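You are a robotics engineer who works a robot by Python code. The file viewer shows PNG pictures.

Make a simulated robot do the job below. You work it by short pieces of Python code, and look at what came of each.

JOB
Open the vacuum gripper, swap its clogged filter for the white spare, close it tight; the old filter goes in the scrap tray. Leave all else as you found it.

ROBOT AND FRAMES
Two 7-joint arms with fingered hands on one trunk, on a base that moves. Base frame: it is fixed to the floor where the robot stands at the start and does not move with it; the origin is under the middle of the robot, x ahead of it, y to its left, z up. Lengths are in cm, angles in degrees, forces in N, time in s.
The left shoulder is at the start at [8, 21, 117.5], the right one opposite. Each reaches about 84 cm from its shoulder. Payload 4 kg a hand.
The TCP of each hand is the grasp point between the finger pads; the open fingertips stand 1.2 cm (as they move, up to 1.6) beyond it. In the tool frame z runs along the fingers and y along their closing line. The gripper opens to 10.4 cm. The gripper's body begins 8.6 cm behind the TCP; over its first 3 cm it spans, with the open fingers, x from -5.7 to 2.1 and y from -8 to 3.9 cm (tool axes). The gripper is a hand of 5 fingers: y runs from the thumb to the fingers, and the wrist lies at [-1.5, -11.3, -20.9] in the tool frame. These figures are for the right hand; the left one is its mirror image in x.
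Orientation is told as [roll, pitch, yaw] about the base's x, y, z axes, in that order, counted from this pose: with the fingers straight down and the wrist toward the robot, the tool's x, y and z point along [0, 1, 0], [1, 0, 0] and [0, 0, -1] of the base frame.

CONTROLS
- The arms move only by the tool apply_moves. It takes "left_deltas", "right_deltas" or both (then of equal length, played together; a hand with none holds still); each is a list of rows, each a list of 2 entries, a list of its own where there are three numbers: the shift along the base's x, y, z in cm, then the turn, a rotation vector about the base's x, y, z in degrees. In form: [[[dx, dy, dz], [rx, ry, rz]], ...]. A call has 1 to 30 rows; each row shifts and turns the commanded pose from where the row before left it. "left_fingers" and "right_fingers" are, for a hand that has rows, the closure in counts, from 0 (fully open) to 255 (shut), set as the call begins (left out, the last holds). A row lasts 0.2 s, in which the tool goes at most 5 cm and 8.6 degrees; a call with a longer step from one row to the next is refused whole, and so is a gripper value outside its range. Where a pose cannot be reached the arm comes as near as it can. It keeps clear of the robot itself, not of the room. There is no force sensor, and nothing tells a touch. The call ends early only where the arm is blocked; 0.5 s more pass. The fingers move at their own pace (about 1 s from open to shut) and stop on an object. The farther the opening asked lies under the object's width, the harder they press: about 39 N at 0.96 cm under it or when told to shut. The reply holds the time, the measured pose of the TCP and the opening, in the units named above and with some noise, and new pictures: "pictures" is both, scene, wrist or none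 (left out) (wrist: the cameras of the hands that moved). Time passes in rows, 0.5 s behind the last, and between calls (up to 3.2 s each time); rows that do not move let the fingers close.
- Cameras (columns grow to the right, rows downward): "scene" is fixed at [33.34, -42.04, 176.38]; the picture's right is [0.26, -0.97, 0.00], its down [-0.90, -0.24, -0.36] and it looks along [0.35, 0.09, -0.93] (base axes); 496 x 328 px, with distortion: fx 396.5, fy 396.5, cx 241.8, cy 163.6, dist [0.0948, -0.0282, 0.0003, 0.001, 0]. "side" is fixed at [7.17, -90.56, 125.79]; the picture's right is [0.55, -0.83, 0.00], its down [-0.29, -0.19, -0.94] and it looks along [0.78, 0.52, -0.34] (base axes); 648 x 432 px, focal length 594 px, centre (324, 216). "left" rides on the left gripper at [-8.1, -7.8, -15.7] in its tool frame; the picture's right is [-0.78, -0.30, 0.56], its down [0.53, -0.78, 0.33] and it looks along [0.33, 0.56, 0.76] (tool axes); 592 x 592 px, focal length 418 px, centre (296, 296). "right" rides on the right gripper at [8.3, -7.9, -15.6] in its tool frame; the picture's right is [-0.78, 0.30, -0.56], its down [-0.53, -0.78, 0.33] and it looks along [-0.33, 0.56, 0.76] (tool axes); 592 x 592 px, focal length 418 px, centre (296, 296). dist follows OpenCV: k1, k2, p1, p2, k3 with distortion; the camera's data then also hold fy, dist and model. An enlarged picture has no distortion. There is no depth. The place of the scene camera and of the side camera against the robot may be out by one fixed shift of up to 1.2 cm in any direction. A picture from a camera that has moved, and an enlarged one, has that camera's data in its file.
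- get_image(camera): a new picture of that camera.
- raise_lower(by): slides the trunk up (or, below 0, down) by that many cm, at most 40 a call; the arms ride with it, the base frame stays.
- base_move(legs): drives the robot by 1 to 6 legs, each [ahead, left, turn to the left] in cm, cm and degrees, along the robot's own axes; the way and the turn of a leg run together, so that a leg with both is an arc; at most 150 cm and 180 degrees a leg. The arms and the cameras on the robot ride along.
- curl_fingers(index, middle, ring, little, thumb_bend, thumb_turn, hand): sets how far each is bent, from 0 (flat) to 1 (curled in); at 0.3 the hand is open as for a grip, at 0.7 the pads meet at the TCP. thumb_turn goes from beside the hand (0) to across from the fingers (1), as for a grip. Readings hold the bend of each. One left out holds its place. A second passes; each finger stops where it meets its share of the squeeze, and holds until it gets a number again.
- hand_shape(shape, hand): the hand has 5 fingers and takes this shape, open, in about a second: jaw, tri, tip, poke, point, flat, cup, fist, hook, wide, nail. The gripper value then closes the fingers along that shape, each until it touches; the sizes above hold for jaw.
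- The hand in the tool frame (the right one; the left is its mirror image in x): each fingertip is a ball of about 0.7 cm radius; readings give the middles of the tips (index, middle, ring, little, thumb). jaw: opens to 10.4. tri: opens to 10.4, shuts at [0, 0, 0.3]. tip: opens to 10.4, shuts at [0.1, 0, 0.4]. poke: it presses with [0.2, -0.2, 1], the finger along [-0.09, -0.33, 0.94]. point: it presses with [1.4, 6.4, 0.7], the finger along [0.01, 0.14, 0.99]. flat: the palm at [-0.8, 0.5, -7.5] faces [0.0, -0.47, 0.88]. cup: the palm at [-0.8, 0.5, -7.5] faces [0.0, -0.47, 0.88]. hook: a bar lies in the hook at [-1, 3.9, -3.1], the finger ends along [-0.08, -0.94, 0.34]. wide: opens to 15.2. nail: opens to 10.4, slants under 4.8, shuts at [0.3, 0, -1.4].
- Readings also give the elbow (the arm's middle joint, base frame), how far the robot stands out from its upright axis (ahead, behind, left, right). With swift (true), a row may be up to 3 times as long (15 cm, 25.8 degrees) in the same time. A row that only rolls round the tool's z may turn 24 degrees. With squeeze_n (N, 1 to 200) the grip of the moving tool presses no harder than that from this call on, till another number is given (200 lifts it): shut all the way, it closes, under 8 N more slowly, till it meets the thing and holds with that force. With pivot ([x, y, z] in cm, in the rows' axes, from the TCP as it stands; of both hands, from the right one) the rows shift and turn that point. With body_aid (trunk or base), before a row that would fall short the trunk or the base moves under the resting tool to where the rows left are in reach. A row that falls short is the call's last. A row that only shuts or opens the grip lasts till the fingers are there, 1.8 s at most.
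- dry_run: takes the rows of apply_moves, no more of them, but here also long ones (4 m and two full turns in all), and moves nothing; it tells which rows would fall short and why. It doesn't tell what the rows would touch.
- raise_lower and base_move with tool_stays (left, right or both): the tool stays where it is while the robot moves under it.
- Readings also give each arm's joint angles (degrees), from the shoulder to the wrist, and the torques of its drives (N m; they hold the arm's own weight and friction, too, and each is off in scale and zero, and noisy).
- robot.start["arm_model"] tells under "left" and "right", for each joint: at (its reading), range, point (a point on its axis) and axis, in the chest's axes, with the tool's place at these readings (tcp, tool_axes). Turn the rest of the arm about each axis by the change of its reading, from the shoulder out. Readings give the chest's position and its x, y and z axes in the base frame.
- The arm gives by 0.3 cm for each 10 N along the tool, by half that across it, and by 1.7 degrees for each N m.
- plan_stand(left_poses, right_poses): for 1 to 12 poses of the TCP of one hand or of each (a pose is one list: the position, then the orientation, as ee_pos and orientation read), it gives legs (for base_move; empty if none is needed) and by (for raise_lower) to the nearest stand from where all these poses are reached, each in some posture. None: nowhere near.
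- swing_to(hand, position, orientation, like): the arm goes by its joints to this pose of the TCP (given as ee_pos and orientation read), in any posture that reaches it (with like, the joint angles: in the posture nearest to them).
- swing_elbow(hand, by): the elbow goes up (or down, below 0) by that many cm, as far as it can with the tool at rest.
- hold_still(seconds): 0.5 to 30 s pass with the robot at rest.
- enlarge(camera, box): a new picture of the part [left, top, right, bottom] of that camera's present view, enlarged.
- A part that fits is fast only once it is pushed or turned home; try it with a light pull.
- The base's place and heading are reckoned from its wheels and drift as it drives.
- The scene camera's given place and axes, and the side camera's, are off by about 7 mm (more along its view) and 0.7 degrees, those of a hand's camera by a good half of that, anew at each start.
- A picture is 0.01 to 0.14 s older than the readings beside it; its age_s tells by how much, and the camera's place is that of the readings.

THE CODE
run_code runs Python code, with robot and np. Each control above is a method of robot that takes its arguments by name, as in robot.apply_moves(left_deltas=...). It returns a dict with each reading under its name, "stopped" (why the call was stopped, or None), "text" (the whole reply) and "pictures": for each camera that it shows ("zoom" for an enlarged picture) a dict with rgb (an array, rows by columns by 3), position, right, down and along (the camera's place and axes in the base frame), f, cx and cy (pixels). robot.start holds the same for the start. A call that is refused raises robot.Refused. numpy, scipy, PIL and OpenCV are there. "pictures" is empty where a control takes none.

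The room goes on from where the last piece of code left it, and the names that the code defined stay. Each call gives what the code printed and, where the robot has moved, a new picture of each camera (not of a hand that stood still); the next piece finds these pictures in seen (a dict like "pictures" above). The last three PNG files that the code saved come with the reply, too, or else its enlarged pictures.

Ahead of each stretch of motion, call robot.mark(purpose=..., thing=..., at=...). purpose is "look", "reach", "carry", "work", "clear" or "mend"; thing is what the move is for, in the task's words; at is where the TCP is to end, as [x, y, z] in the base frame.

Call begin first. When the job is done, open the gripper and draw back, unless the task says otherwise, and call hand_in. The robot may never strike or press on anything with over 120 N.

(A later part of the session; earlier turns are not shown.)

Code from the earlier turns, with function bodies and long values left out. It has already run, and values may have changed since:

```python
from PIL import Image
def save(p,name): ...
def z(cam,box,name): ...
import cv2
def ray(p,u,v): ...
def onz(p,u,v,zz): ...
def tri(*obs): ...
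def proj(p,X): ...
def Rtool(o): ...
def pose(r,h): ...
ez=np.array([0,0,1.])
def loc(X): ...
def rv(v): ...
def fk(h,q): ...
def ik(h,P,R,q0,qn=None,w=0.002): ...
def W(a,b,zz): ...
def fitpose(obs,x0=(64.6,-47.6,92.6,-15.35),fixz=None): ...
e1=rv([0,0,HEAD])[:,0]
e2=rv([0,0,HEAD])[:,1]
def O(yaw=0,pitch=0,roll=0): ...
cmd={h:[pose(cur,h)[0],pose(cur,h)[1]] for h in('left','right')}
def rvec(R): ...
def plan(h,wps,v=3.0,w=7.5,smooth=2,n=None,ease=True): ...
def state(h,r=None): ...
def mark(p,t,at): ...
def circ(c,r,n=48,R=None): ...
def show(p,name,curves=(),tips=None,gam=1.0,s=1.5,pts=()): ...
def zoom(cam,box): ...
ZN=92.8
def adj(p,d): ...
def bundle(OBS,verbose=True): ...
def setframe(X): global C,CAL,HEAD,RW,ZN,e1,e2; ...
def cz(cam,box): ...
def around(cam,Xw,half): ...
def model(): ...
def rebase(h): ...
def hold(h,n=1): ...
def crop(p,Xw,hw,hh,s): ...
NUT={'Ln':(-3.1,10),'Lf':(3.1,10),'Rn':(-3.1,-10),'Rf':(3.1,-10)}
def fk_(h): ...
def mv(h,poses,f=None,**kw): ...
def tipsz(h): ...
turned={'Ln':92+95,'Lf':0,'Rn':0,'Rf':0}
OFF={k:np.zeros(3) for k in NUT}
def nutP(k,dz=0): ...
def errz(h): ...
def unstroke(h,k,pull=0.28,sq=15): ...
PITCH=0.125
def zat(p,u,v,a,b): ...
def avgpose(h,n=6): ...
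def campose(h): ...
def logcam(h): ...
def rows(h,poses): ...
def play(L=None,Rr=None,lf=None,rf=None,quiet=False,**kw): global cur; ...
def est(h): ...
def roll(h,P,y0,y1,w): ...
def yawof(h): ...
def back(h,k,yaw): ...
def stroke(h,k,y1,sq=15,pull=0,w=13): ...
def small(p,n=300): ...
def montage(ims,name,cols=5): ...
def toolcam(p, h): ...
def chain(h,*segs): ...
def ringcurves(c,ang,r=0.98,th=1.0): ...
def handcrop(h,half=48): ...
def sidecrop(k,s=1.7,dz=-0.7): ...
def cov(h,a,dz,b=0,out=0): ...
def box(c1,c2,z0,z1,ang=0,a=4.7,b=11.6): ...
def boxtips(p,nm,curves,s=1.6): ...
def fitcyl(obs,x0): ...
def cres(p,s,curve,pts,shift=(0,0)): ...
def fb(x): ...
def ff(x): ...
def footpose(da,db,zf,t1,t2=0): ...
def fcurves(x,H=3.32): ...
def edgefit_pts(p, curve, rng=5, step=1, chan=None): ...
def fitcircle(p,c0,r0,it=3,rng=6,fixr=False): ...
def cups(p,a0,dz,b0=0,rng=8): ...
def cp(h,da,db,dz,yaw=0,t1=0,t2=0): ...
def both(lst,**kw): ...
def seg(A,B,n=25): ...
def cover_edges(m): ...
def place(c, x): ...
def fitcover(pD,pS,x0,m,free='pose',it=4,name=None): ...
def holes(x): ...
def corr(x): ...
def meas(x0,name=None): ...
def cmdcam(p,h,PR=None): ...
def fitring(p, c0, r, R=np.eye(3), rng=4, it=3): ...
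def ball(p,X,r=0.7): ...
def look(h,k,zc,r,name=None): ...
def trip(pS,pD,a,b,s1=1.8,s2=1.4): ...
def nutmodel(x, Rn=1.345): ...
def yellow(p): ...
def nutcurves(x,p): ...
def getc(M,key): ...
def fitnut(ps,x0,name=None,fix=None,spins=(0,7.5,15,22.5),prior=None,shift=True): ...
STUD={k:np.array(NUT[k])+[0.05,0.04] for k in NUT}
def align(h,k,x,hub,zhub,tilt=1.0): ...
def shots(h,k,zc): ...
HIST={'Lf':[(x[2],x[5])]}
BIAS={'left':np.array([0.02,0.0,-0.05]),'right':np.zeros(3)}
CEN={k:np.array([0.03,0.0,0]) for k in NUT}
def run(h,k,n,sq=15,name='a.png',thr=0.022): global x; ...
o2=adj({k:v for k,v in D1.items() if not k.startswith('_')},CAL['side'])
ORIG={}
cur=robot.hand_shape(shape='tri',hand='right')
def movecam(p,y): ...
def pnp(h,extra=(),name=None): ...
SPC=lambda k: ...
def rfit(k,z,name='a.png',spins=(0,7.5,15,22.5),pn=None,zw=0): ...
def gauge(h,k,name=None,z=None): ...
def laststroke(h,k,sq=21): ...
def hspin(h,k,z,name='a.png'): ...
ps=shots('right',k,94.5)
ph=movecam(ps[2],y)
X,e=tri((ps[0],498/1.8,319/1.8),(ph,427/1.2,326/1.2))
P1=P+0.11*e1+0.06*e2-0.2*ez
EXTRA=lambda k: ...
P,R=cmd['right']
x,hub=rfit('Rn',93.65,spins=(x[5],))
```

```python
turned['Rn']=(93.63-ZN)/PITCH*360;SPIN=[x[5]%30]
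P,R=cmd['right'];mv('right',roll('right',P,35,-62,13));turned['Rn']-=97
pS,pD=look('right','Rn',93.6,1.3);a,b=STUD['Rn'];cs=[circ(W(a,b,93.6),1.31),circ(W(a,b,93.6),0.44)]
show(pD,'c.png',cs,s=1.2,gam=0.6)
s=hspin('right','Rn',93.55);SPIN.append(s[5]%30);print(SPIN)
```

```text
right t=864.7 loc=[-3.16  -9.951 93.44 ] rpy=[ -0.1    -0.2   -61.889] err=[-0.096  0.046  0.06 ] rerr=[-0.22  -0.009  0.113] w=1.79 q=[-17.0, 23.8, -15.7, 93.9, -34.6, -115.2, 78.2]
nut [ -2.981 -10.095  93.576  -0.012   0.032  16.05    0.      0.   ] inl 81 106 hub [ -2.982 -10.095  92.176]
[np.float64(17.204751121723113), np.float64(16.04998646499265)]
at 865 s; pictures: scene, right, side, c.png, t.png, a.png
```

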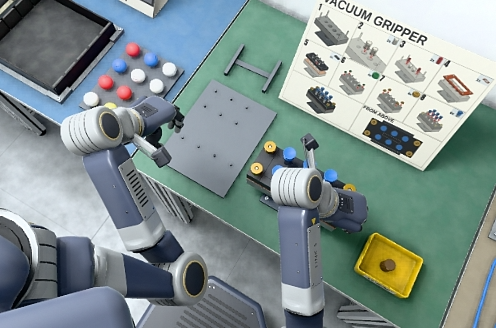

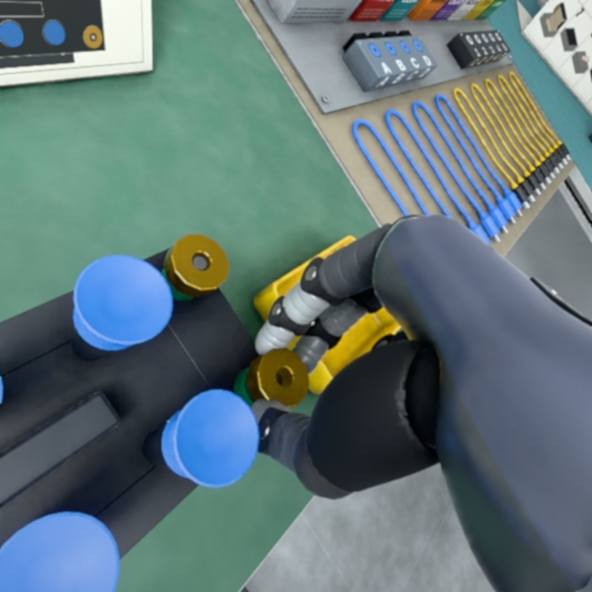

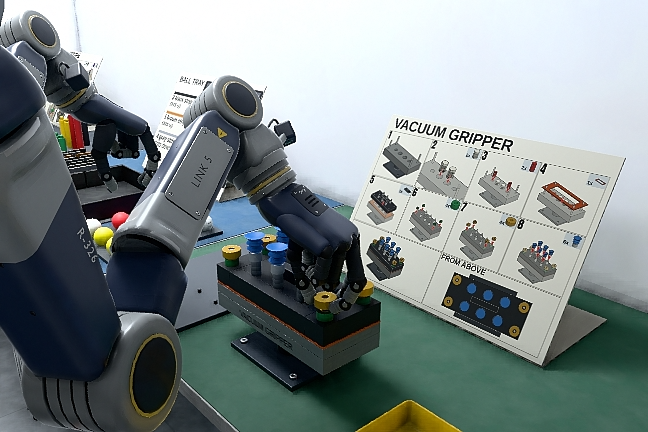

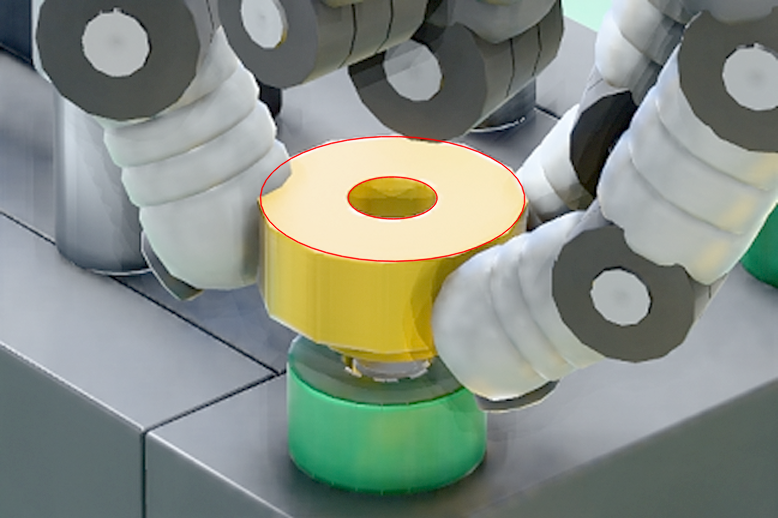

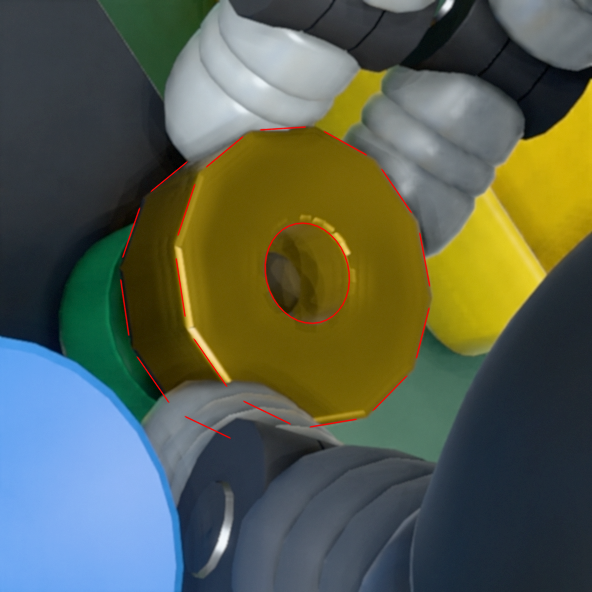

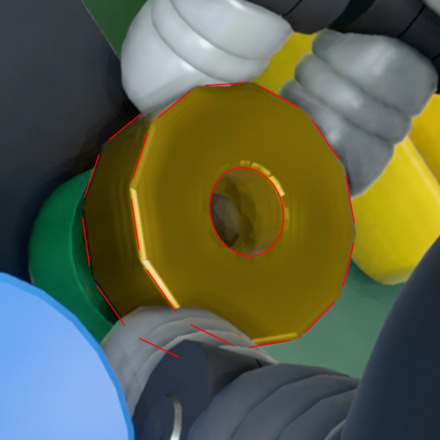

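```python
print(loc(np.array(cur['right_elbow'])))
x=gauge('right','Rn','a.png');HIST['Rn']=[(x[2],x[5])];turned['Rn']=(x[2]-ZN)/PITCH*360
BIAS['right']=np.array([-0.02,0.05,0.05])
mark('work','nut',nutP('Rn'))
run('right','Rn',6,sq=15,thr=0.018)
print(loc(np.array(cur['right_elbow'])))
```

```text
[-30.796 -15.702  99.03 ]
nut [-3.087 -9.985 93.599  0.003 -0.003 16.325  0.     0.   ] inl 88 104 hub [-3.087 -9.985 92.199]
Rn 922 t 871.0 err [-0.05   0.069  0.06 ] w 1.63 [ 0.81  1.48  0.44 -0.88  1.57  0.31  0.04 -1.82  0.27]
nut [-3.089 -9.985 93.568  0.007 -0.007  9.621  0.     0.   ] inl 85 104 hub [-3.088 -9.985 92.168]
   dz -0.031 tq [-0.77, -0.25, -0.13] yawerr -0.09 e0 [-0.066  0.127  0.08 ]
Rn 832 t 877.4 err [-0.013  0.048  0.07 ] w 1.97 [ 0.77  1.41  0.38 -0.96  1.53  0.35 -0.02 -1.89  0.28]
nut [-3.091 -9.985 93.537  0.003 -0.006  3.857  0.     0.   ] inl 82 104 hub [-3.091 -9.985 92.137]
   dz -0.031 tq [-0.29, -0.3, -0.16] yawerr -0.19 e0 [-0.068 -0.091 -0.02 ]
Rn 743 t 883.5 err [-0.067 -0.019  0.05 ] w 1.79 [ 0.96  1.53  0.43 -0.89  1.42  0.45  0.01 -1.81  0.24]
nut [-3.089 -9.985 93.501  0.001 -0.008 23.402  0.     0.   ] inl 79 96 hub [-3.089 -9.985 92.101]
   dz -0.036 tq [-0.35, 0.53, 0.07] yawerr -0.29 e0 [0.103 0.153 0.27 ]
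Rn 639 t 889.6 err [0.062 0.038 0.09 ] w 1.7 [ 0.77  1.46  0.35 -0.88  1.42  0.43 -0.15 -1.82  0.26]
nut [-3.087 -9.985 93.467  0.004 -0.008 17.559  0.     0.   ] inl 86 102 hub [-3.087 -9.985 92.067]
   dz -0.033 tq [-1.19, 0.85, 0.16] yawerr 0.21 e0 [ 0.071  0.082 -0.01 ]
Rn 543 t 895.2 err [-0.034  0.084  0.07 ] w 1.73 [ 0.91  1.53  0.43 -0.85  1.37  0.38 -0.09 -1.77  0.37]
nut [-3.088 -9.985 93.434  0.005 -0.006 15.161  0.     0.   ] inl 83 104 hub [-3.087 -9.985 92.034]
   dz -0.034 tq [-0.57, 0.43, 0.04] yawerr -0.09 e0 [-0.055 -0.026  0.11 ]
Rn 446 t 901.3 err [-0.059  0.025  0.12 ] w 1.45 [ 0.98  1.41  0.59 -0.95  1.54  0.4  -0.03 -1.78  0.31]
nut [-3.089 -9.985 93.402  0.005 -0.008  9.863  0.     0.   ] inl 85 106 hub [-3.089 -9.985 92.002]
   dz -0.031 tq [-0.49, -0.22, -0.07] yawerr -0.19 e0 [-0.132 -0.047  0.17 ]
[-30.834 -15.754  99.12 ]
at 901 s; pictures: scene, right, side, t.png, a.png
```

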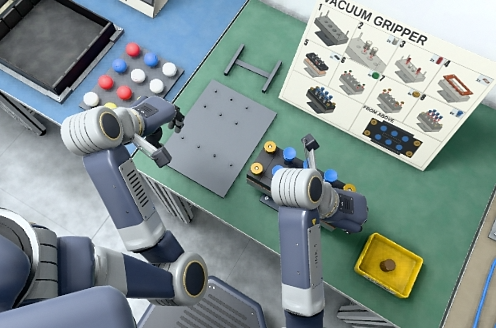

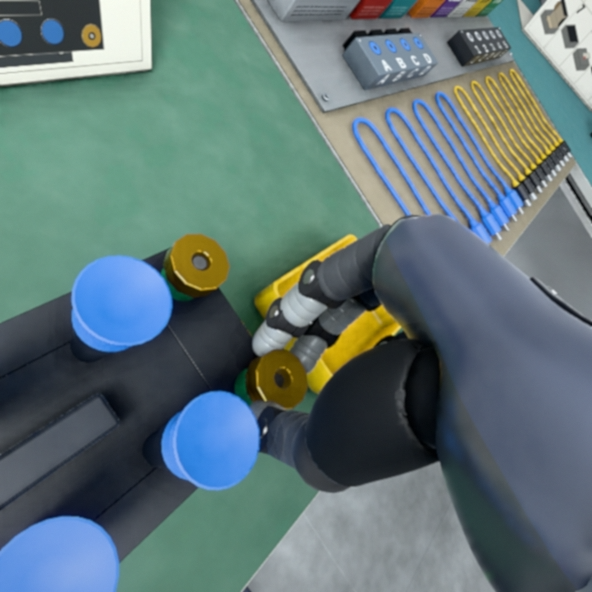

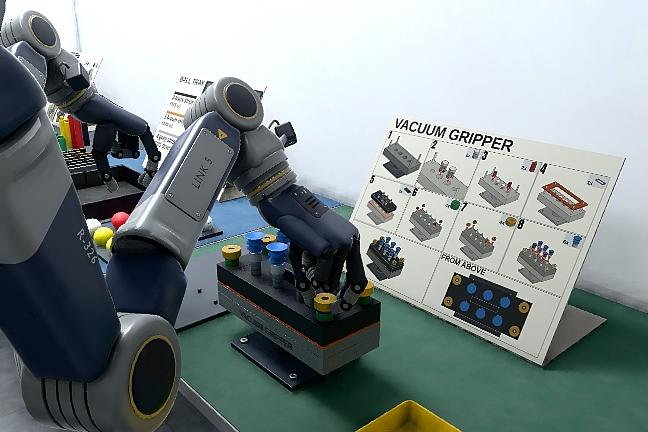

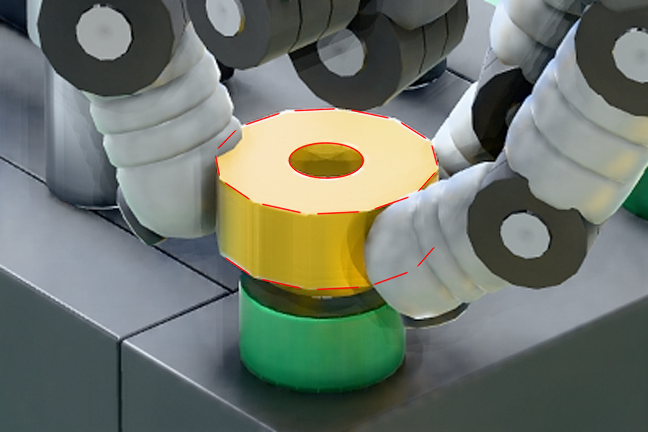

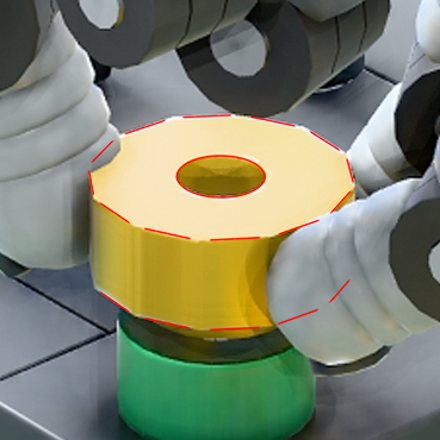

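```python
run('right','Rn',6,sq=15,thr=0.018)
if HIST['Rn'][-1][0]-HIST['Rn'][-2][0]<-0.018: run('right','Rn',1,sq=21,thr=0.02)
print(np.array(HIST['Rn']))
```

```text
Rn 356 t 907.3 err [-0.056  0.13   0.12 ] w 1.74 [ 0.85  1.61  0.4  -0.82  1.54  0.3  -0.05 -1.68  0.32]
nut [-3.087 -9.985 93.369  0.003 -0.01   6.893  0.     0.   ] inl 82 103 hub [-3.087 -9.985 91.969]
   dz -0.033 tq [-1.14, 0.83, 0.13] yawerr 0.31 e0 [0.102 0.08  0.16 ]
Rn 260 t 914.0 err [0.11  0.165 0.09 ] w 1.81 [ 0.92  1.53  0.48 -0.92  1.58  0.24 -0.01 -1.79  0.3 ]
nut [-3.088 -9.985 93.334  0.005 -0.004 -0.944  0.     0.   ] inl 84 106 hub [-3.088 -9.985 91.934]
   dz -0.035 tq [-1.02, 0.17, -0.06] yawerr 0.31 e0 [0.113 0.156 0.14 ]
Rn 160 t 920.7 err [-0.043  0.154 -0.04 ] w 1.64 [ 0.86  1.4   0.47 -0.87  1.54  0.27 -0.05 -1.73  0.32]
nut [-3.075 -9.97  93.291  0.005 -0.002 -2.182  0.     0.   ] inl 85 100 hub [-3.075 -9.969 91.891]
   dz -0.043 tq [-0.74, -0.91, -0.15] yawerr -0.19 e0 [-0.084  0.153 -0.1  ]
Rn 37 t 926.6 err [-0.015  0.131 -0.01 ] w 1.86 [ 0.92  1.45  0.38 -1.04  1.58  0.28  0.03 -1.85  0.34]
nut [-3.089 -9.985 93.269  0.005 -0.004 -6.462  0.     0.   ] inl 84 103 hub [-3.089 -9.985 91.869]
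   dz -0.022 tq [-1.23, -0.49, -0.07] yawerr -0.19 e0 [-0.017  0.099  0.06 ]
Rn -26 t 932.7 err [-0.03  0.22 -0.06] w 1.71 [ 0.84  1.48  0.42 -0.85  1.52  0.39 -0.12 -1.77  0.29]
nut [ -3.088  -9.985  93.235   0.005  -0.007 -10.203   0.      0.   ] inl 85 107 hub [-3.088 -9.985 91.835]
   dz -0.034 tq [-1.28, 0.68, 0.13] yawerr 0.11 e0 [ 0.102  0.194 -0.03 ]
Rn -125 t 938.3 err [-0.164  0.142  0.   ] w 1.67 [ 0.87  1.65  0.39 -0.86  1.49  0.33 -0.23 -1.58  0.21]
nut [-3.087 -9.985 93.201  0.001 -0.004 12.811  0.     0.   ] inl 77 102 hub [-3.087 -9.985 91.801]
   dz -0.035 tq [-1.41, 0.9, 0.12] yawerr 0.21 e0 [ 0.081  0.043 -0.04 ]
Rn -224 t 943.9 err [-0.003  0.124 -0.04 ] w 1.5 [ 0.92  1.4   0.5  -0.86  1.31  0.41 -0.3  -1.76  0.18]
nut [-3.086 -9.985 93.172  0.005 -0.004 17.771  0.     0.   ] inl 76 103 hub [-3.086 -9.985 91.772]
   dz -0.028 tq [-1.0, 0.63, 0.16] yawerr 0.31 e0 [ 0.066 -0.013  0.04 ]
[[ 93.599  16.325]
 [ 93.568   9.621]
 [ 93.537   3.857]
 [ 93.501  23.402]
 [ 93.467  17.559]
 [ 93.434  15.161]
 [ 93.402   9.863]
 [ 93.369   6.893]
 [ 93.334  -0.944]
 [ 93.291  -2.182]
 [ 93.269  -6.462]
 [ 93.235 -10.203]
 [ 93.201  12.811]
 [ 93.172  17.771]]
at 944 s; pictures: scene, side, t.png, a.png
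```

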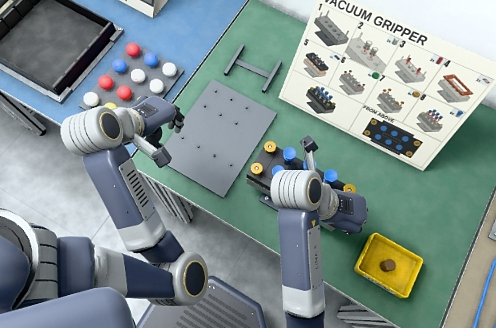

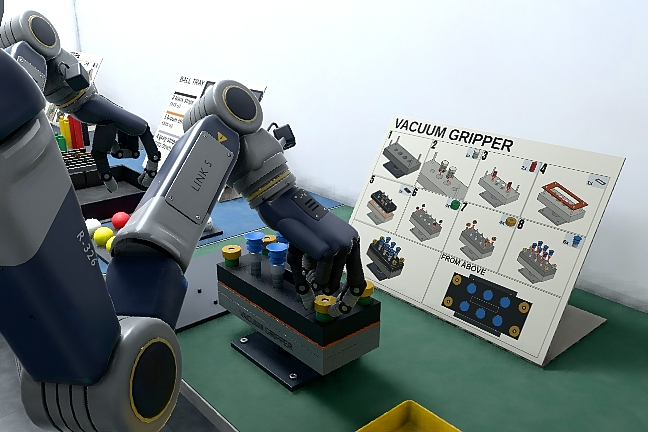

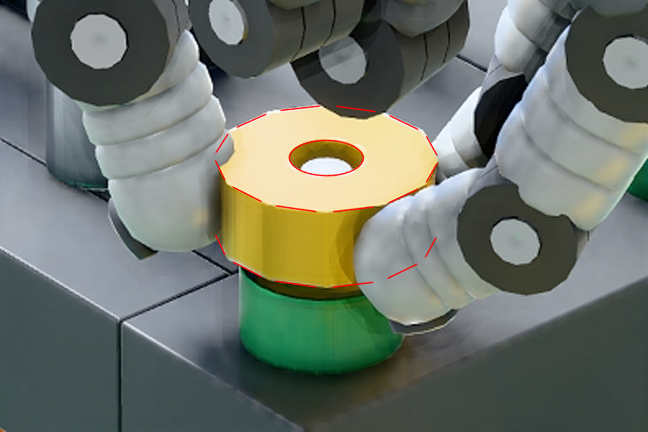

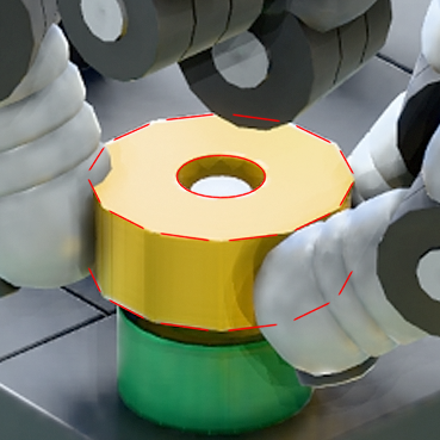

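```python
OFF['Rn']=CEN['Rn']-BIAS['right']
back('right','Rn',-2);stroke('right','Rn',-62,sq=21)
x=gauge('right','Rn','a.png',z=93.17);print(x[5]%30,cur['right_joint torques'])
```

```text
Rn -269 t 949.1 err [ 0.033  0.03  -0.03 ] w 1.28 [ 1.01  1.43  0.42 -0.79  1.41  0.45 -0.68 -1.56  0.19]
nut [-3.076 -9.985 93.162  0.001 -0.006 25.642  0.     0.   ] inl 66 94 hub [-3.075 -9.985 91.762]
25.642393472329708 [0.4, 9.01, 0.74, 5.23, -1.03, -0.3, 0.06]
at 949 s; pictures: scene, side, t.png, a.png
```

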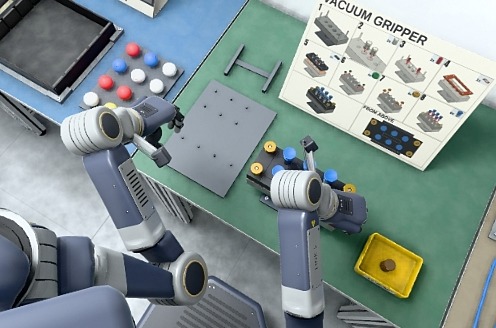

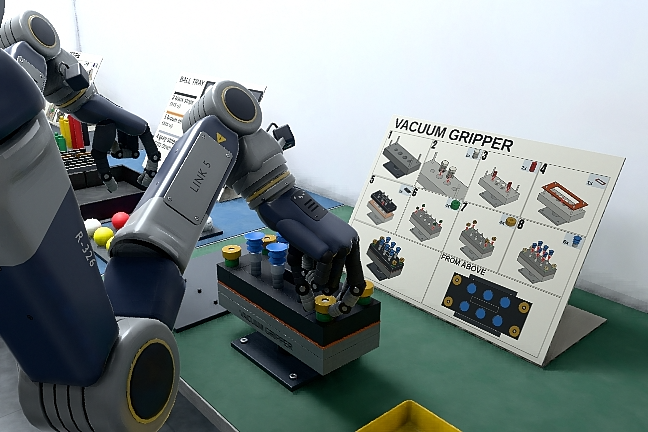

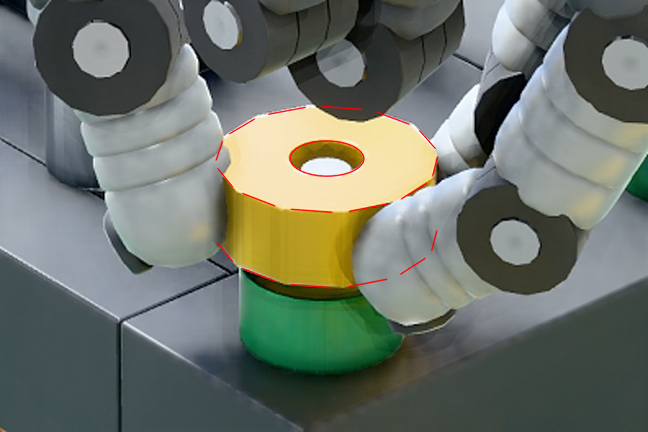

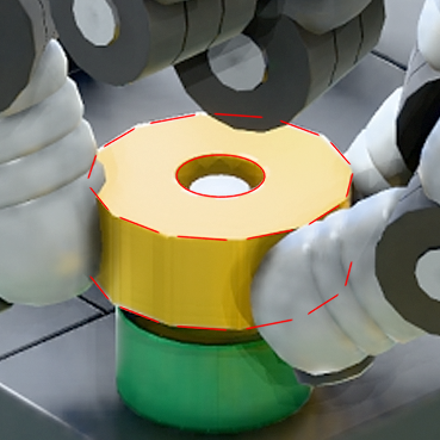

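```python
P,R=cmd['right']
mark('clear','nut',W(-11,-14,107))
mv('right',hold('right')+[(P+z*ez,R) for z in (0.6,1.8,3.6,5.8)],166,quiet=True)
Rr=plan('right',[(P+9*ez-1.0*e1-0.5*e2,R),(W(-11,-14,107),O(-48))],v=2.6)
play(L=hold('left',len(Rr)),Rr=Rr,lf=0,rf=0)
n2=cz('side',[210,215,390,335]);n1=cz('scene',[235,125,362,208])
show(n2,'c.png',[],s=1.6,gam=0.8)
FIN={}
for k in NUT:
    pD=around('side',W(*NUT[k],92.4),22)
    pr_=(np.r_[ORIG[k][:2],93.17,0,0],np.array([1000,1000,0,30,30]))
    a_,_=fitnut([n2],np.r_[ORIG[k][:2],93.17,0,0],None,shift=False,prior=pr_)
    b_,_=fitnut([o2],np.r_[ORIG[k][:2],93.17,0,0],None,shift=False,prior=pr_)
    print(k,'now-orig',round(a_[2]-b_[2],3))
print(meas([0,0,0,0,0,0]))
show(o2,'b.png',[],s=1.6,gam=0.8)
```

```text
left t=953.2 loc=[-9.109 29.092 99.88 ] rpy=[-0.4    0.2    0.111] err=[-0.113  0.094 -0.12 ] rerr=[-0.402  0.195  0.113] w=9.8 q=[-48.4, 32.8, 78.6, 127.3, -10.4, -102.2, -43.0]
right t=953.2 loc=[-11.076 -14.011 107.08 ] rpy=[ -0.1     0.1   -48.289] err=[-0.08  -0.012  0.08 ] rerr=[ 0.012  0.139 -0.287] w=10.28 q=[-61.1, 35.3, 37.6, 125.0, -67.3, -115.6, 23.3]
nut [-3.051 10.071 93.17   0.005 -0.003 -5.302  0.     0.   ] inl 117 128 hub [-3.051 10.071 91.77 ]
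nut [-3.051 10.071 93.175  0.004 -0.003 -1.04   0.     0.   ] inl 113 129 hub [-3.051 10.071 91.775]
Ln now-orig -0.005
nut [ 3.173 10.056 93.168  0.001 -0.    35.352  0.     0.   ] inl 69 86 hub [ 3.173 10.056 91.768]
nut [ 3.173 10.056 93.173  0.001 -0.     1.839  0.     0.   ] inl 68 88 hub [ 3.173 10.056 91.773]
Lf now-orig -0.004
nut [-3.078 -9.964 93.186  0.004 -0.006 -1.911  0.     0.   ] inl 119 125 hub [-3.078 -9.964 91.786]
nut [-3.078 -9.964 93.19   0.004 -0.005 28.919  0.     0.   ] inl 114 127 hub [-3.078 -9.964 91.79 ]
Rn now-orig -0.003
nut [ 3.12  -9.975 93.182  0.002  0.    -5.527  0.     0.   ] inl 111 124 hub [ 3.12  -9.975 91.782]
nut [ 3.12  -9.975 93.185  0.001  0.     0.629  0.     0.   ] inl 109 122 hub [ 3.12  -9.975 91.785]
Rf now-orig -0.003
pose [ 0.056  0.058 -0.035 -0.125 -0.004 -0.253] sd [0.007 0.009 0.011 0.07  0.053 0.044] med 0.14 246
[[ 0.1    0.072 -4.807]
 [ 0.1    0.045 -4.806]
 [ 0.012  0.072 -4.763]
 [ 0.012  0.045 -4.763]]
[ 0.056  0.058 -0.035 -0.125 -0.004 -0.253]
at 953 s; pictures: scene, right, left, side, c.png, b.png
```

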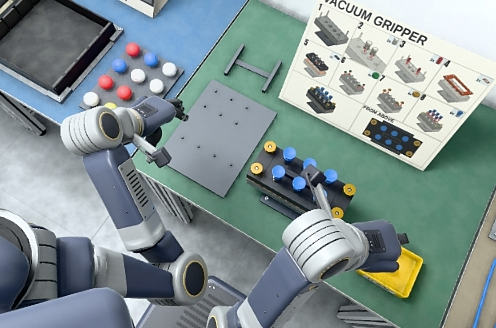

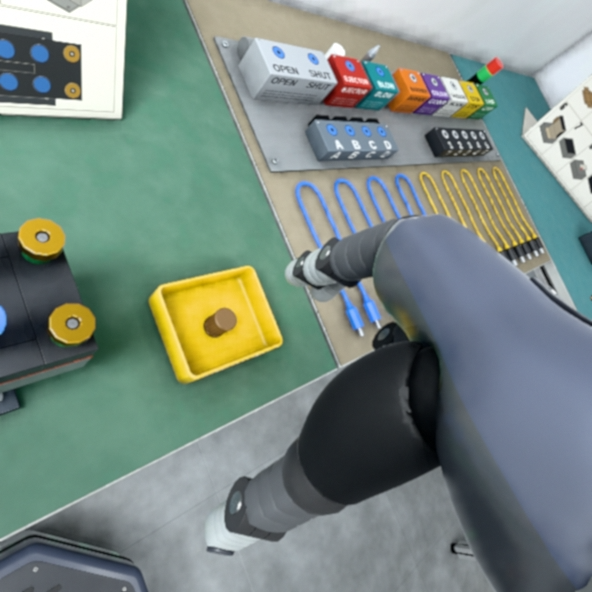

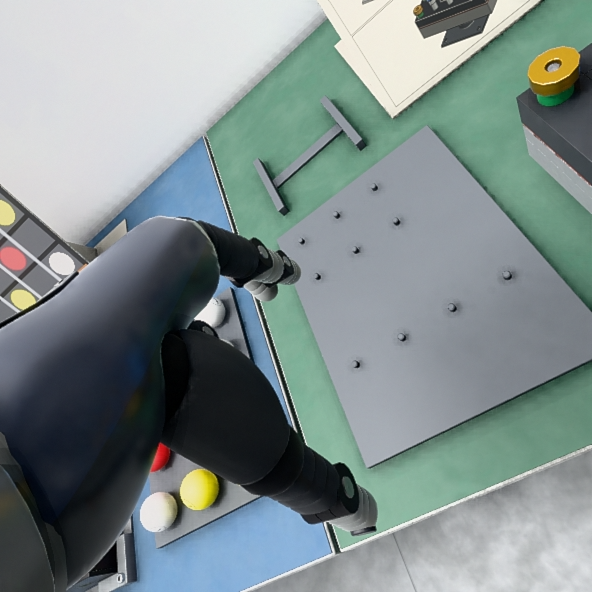

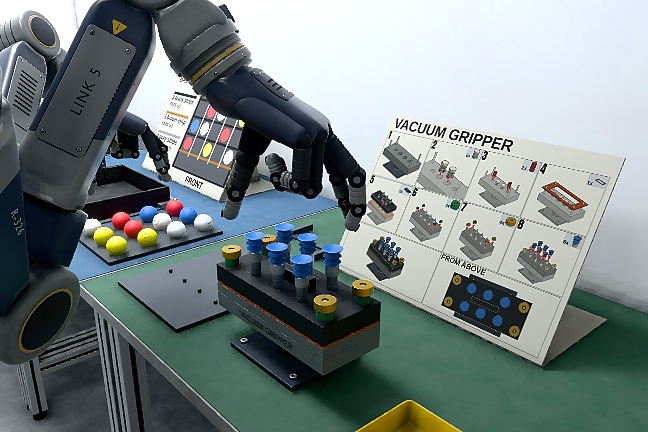

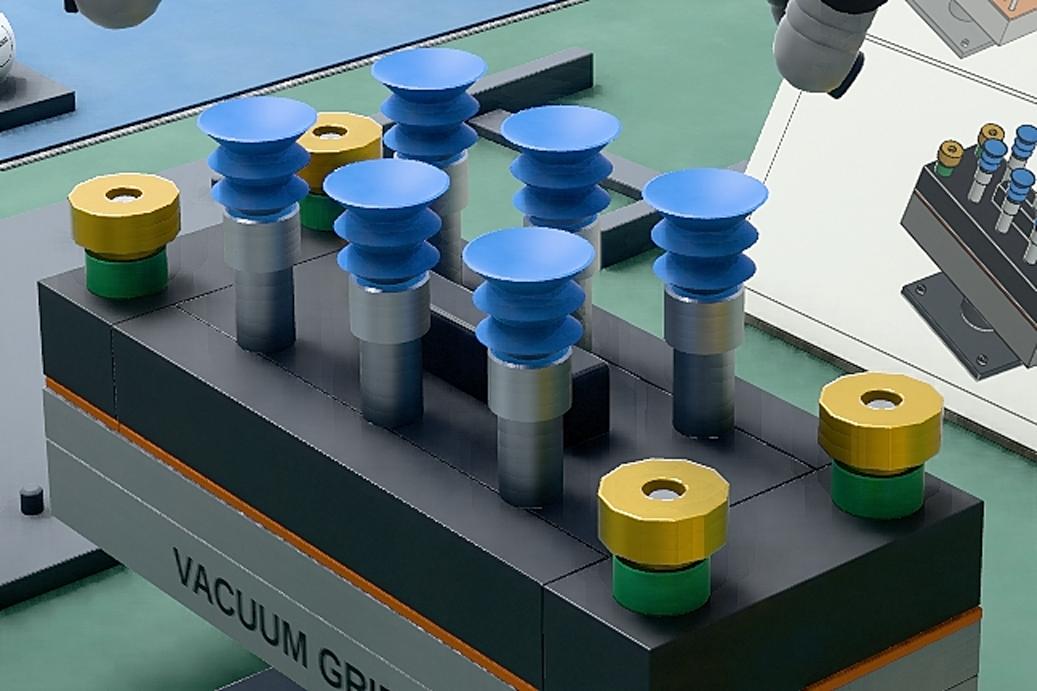

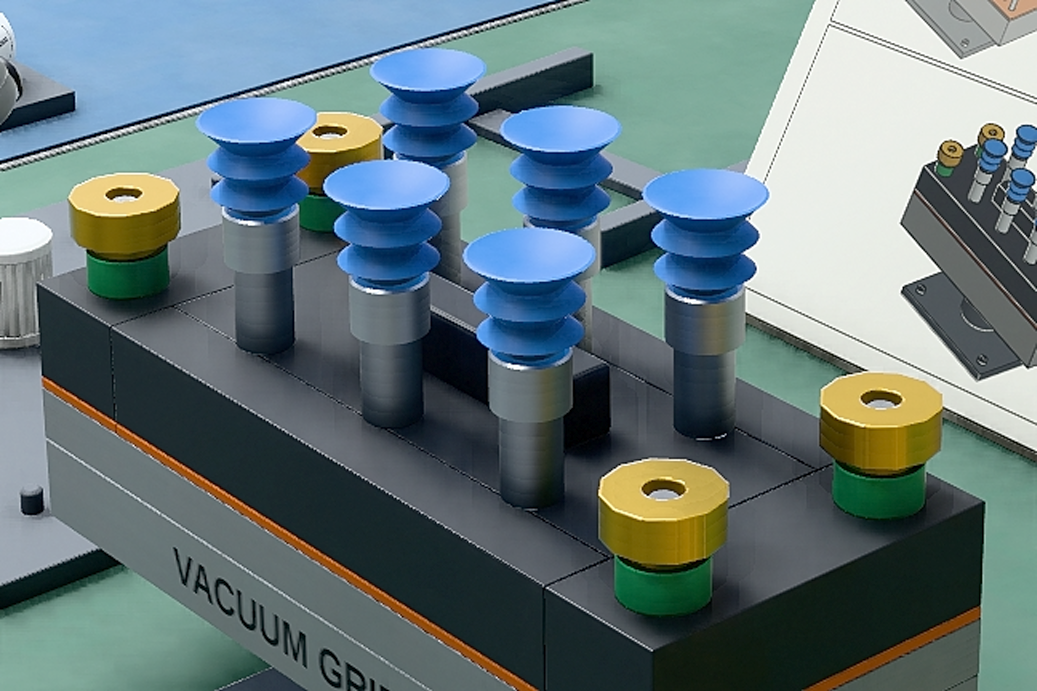

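```python
a=robot.start['pictures'];s1=robot.get_image(camera='scene')['pictures']['scene'];s2=robot.get_image(camera='side')['pictures']['side']
u=lambda p,s:cv2.resize(np.ascontiguousarray(p['rgb']).astype('uint8'),None,fx=s,fy=s,interpolation=cv2.INTER_CUBIC)
Image.fromarray(np.vstack([u(a['scene'],2),u(s1,2)])).save('a.png')
Image.fromarray(np.vstack([u(a['side'],1.5),u(s2,1.5)])).save('b.png')
```

```text
at 953 s; pictures: a.png, b.png
```

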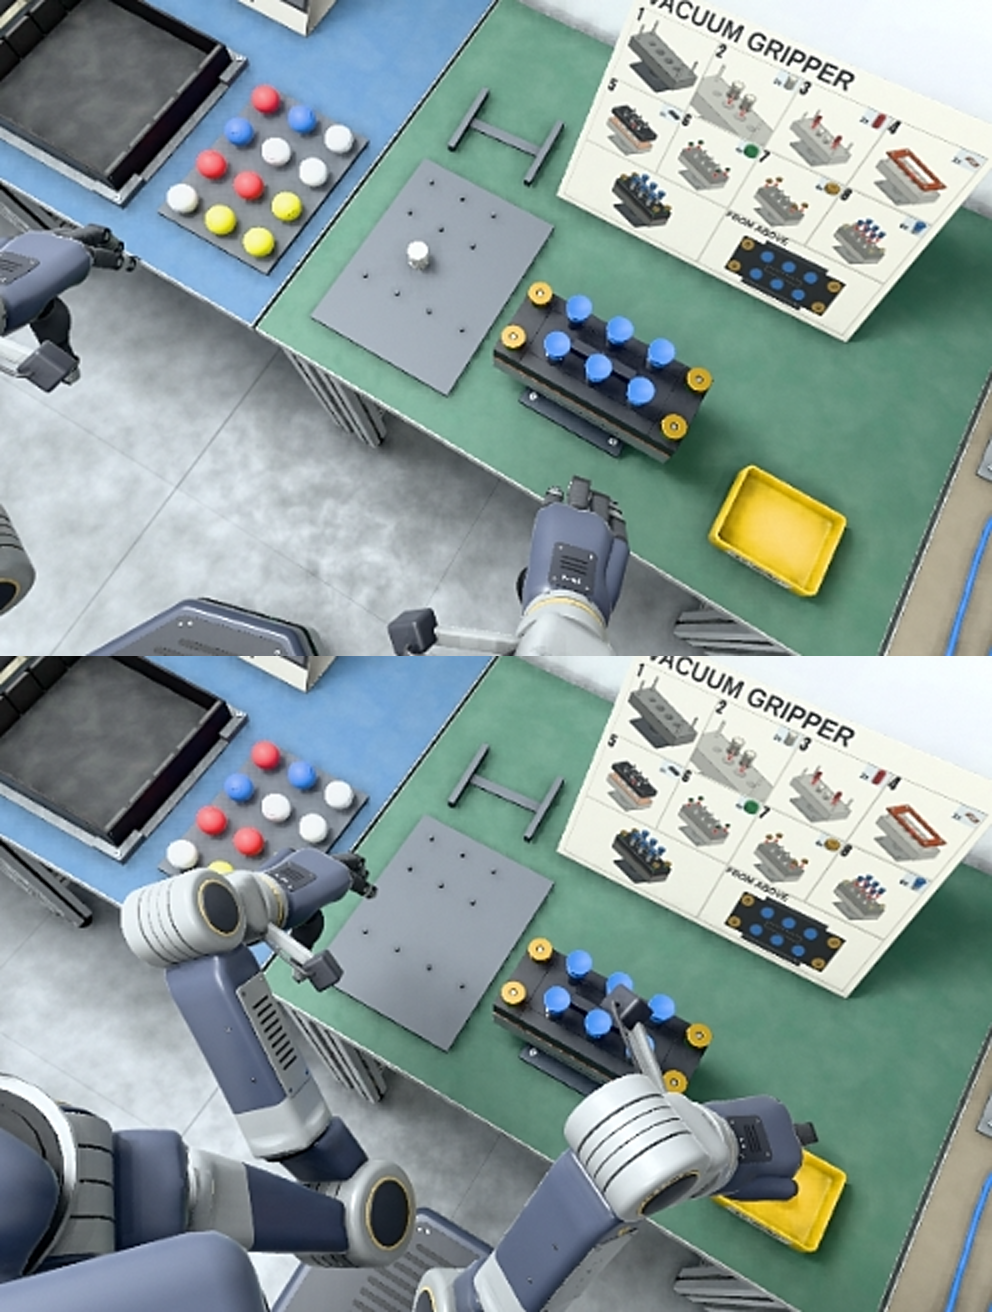

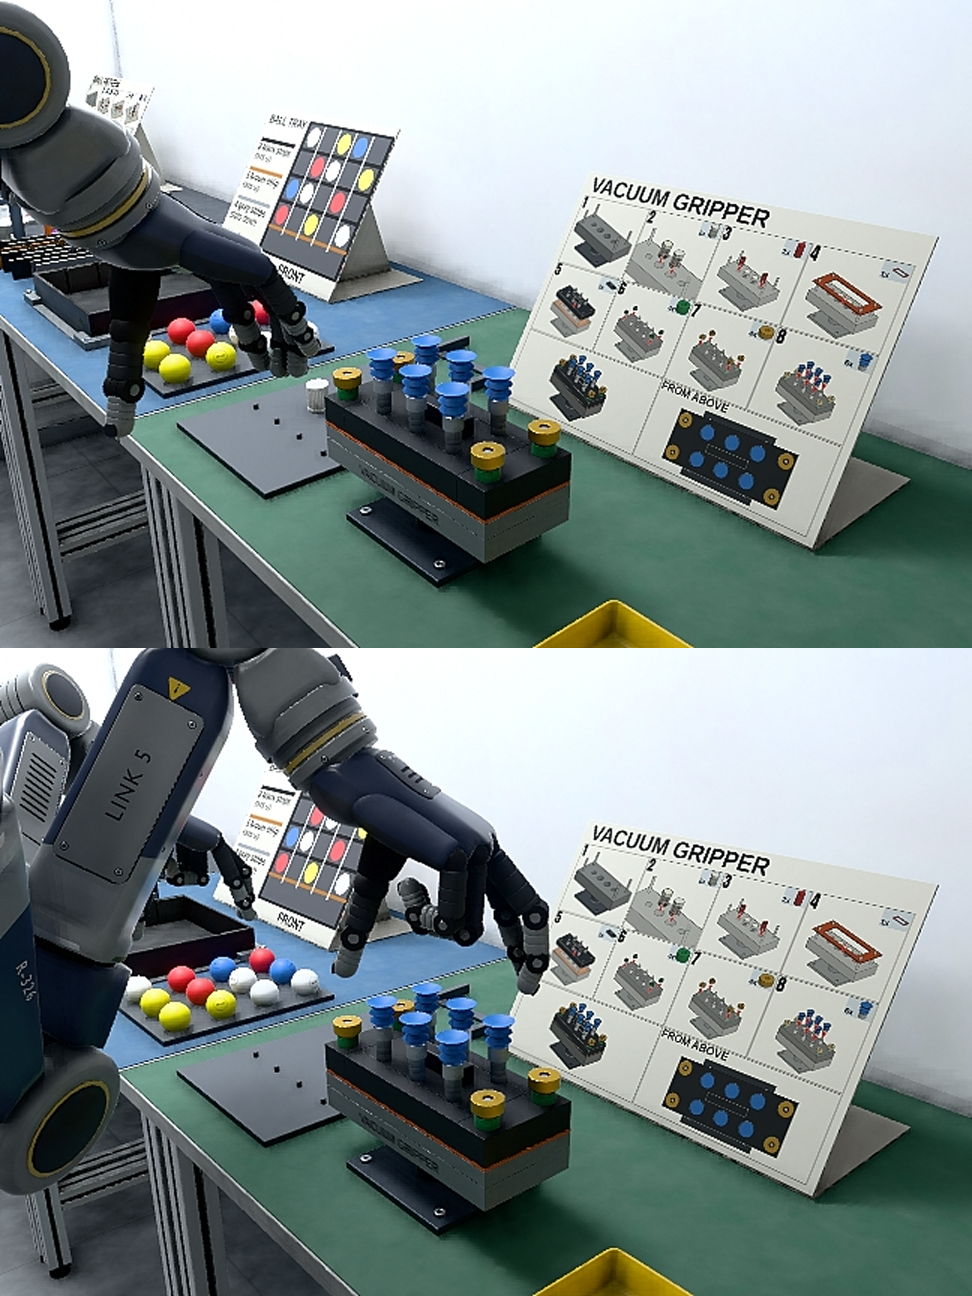

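Request:
hand_in()

```text
Handed in.
```

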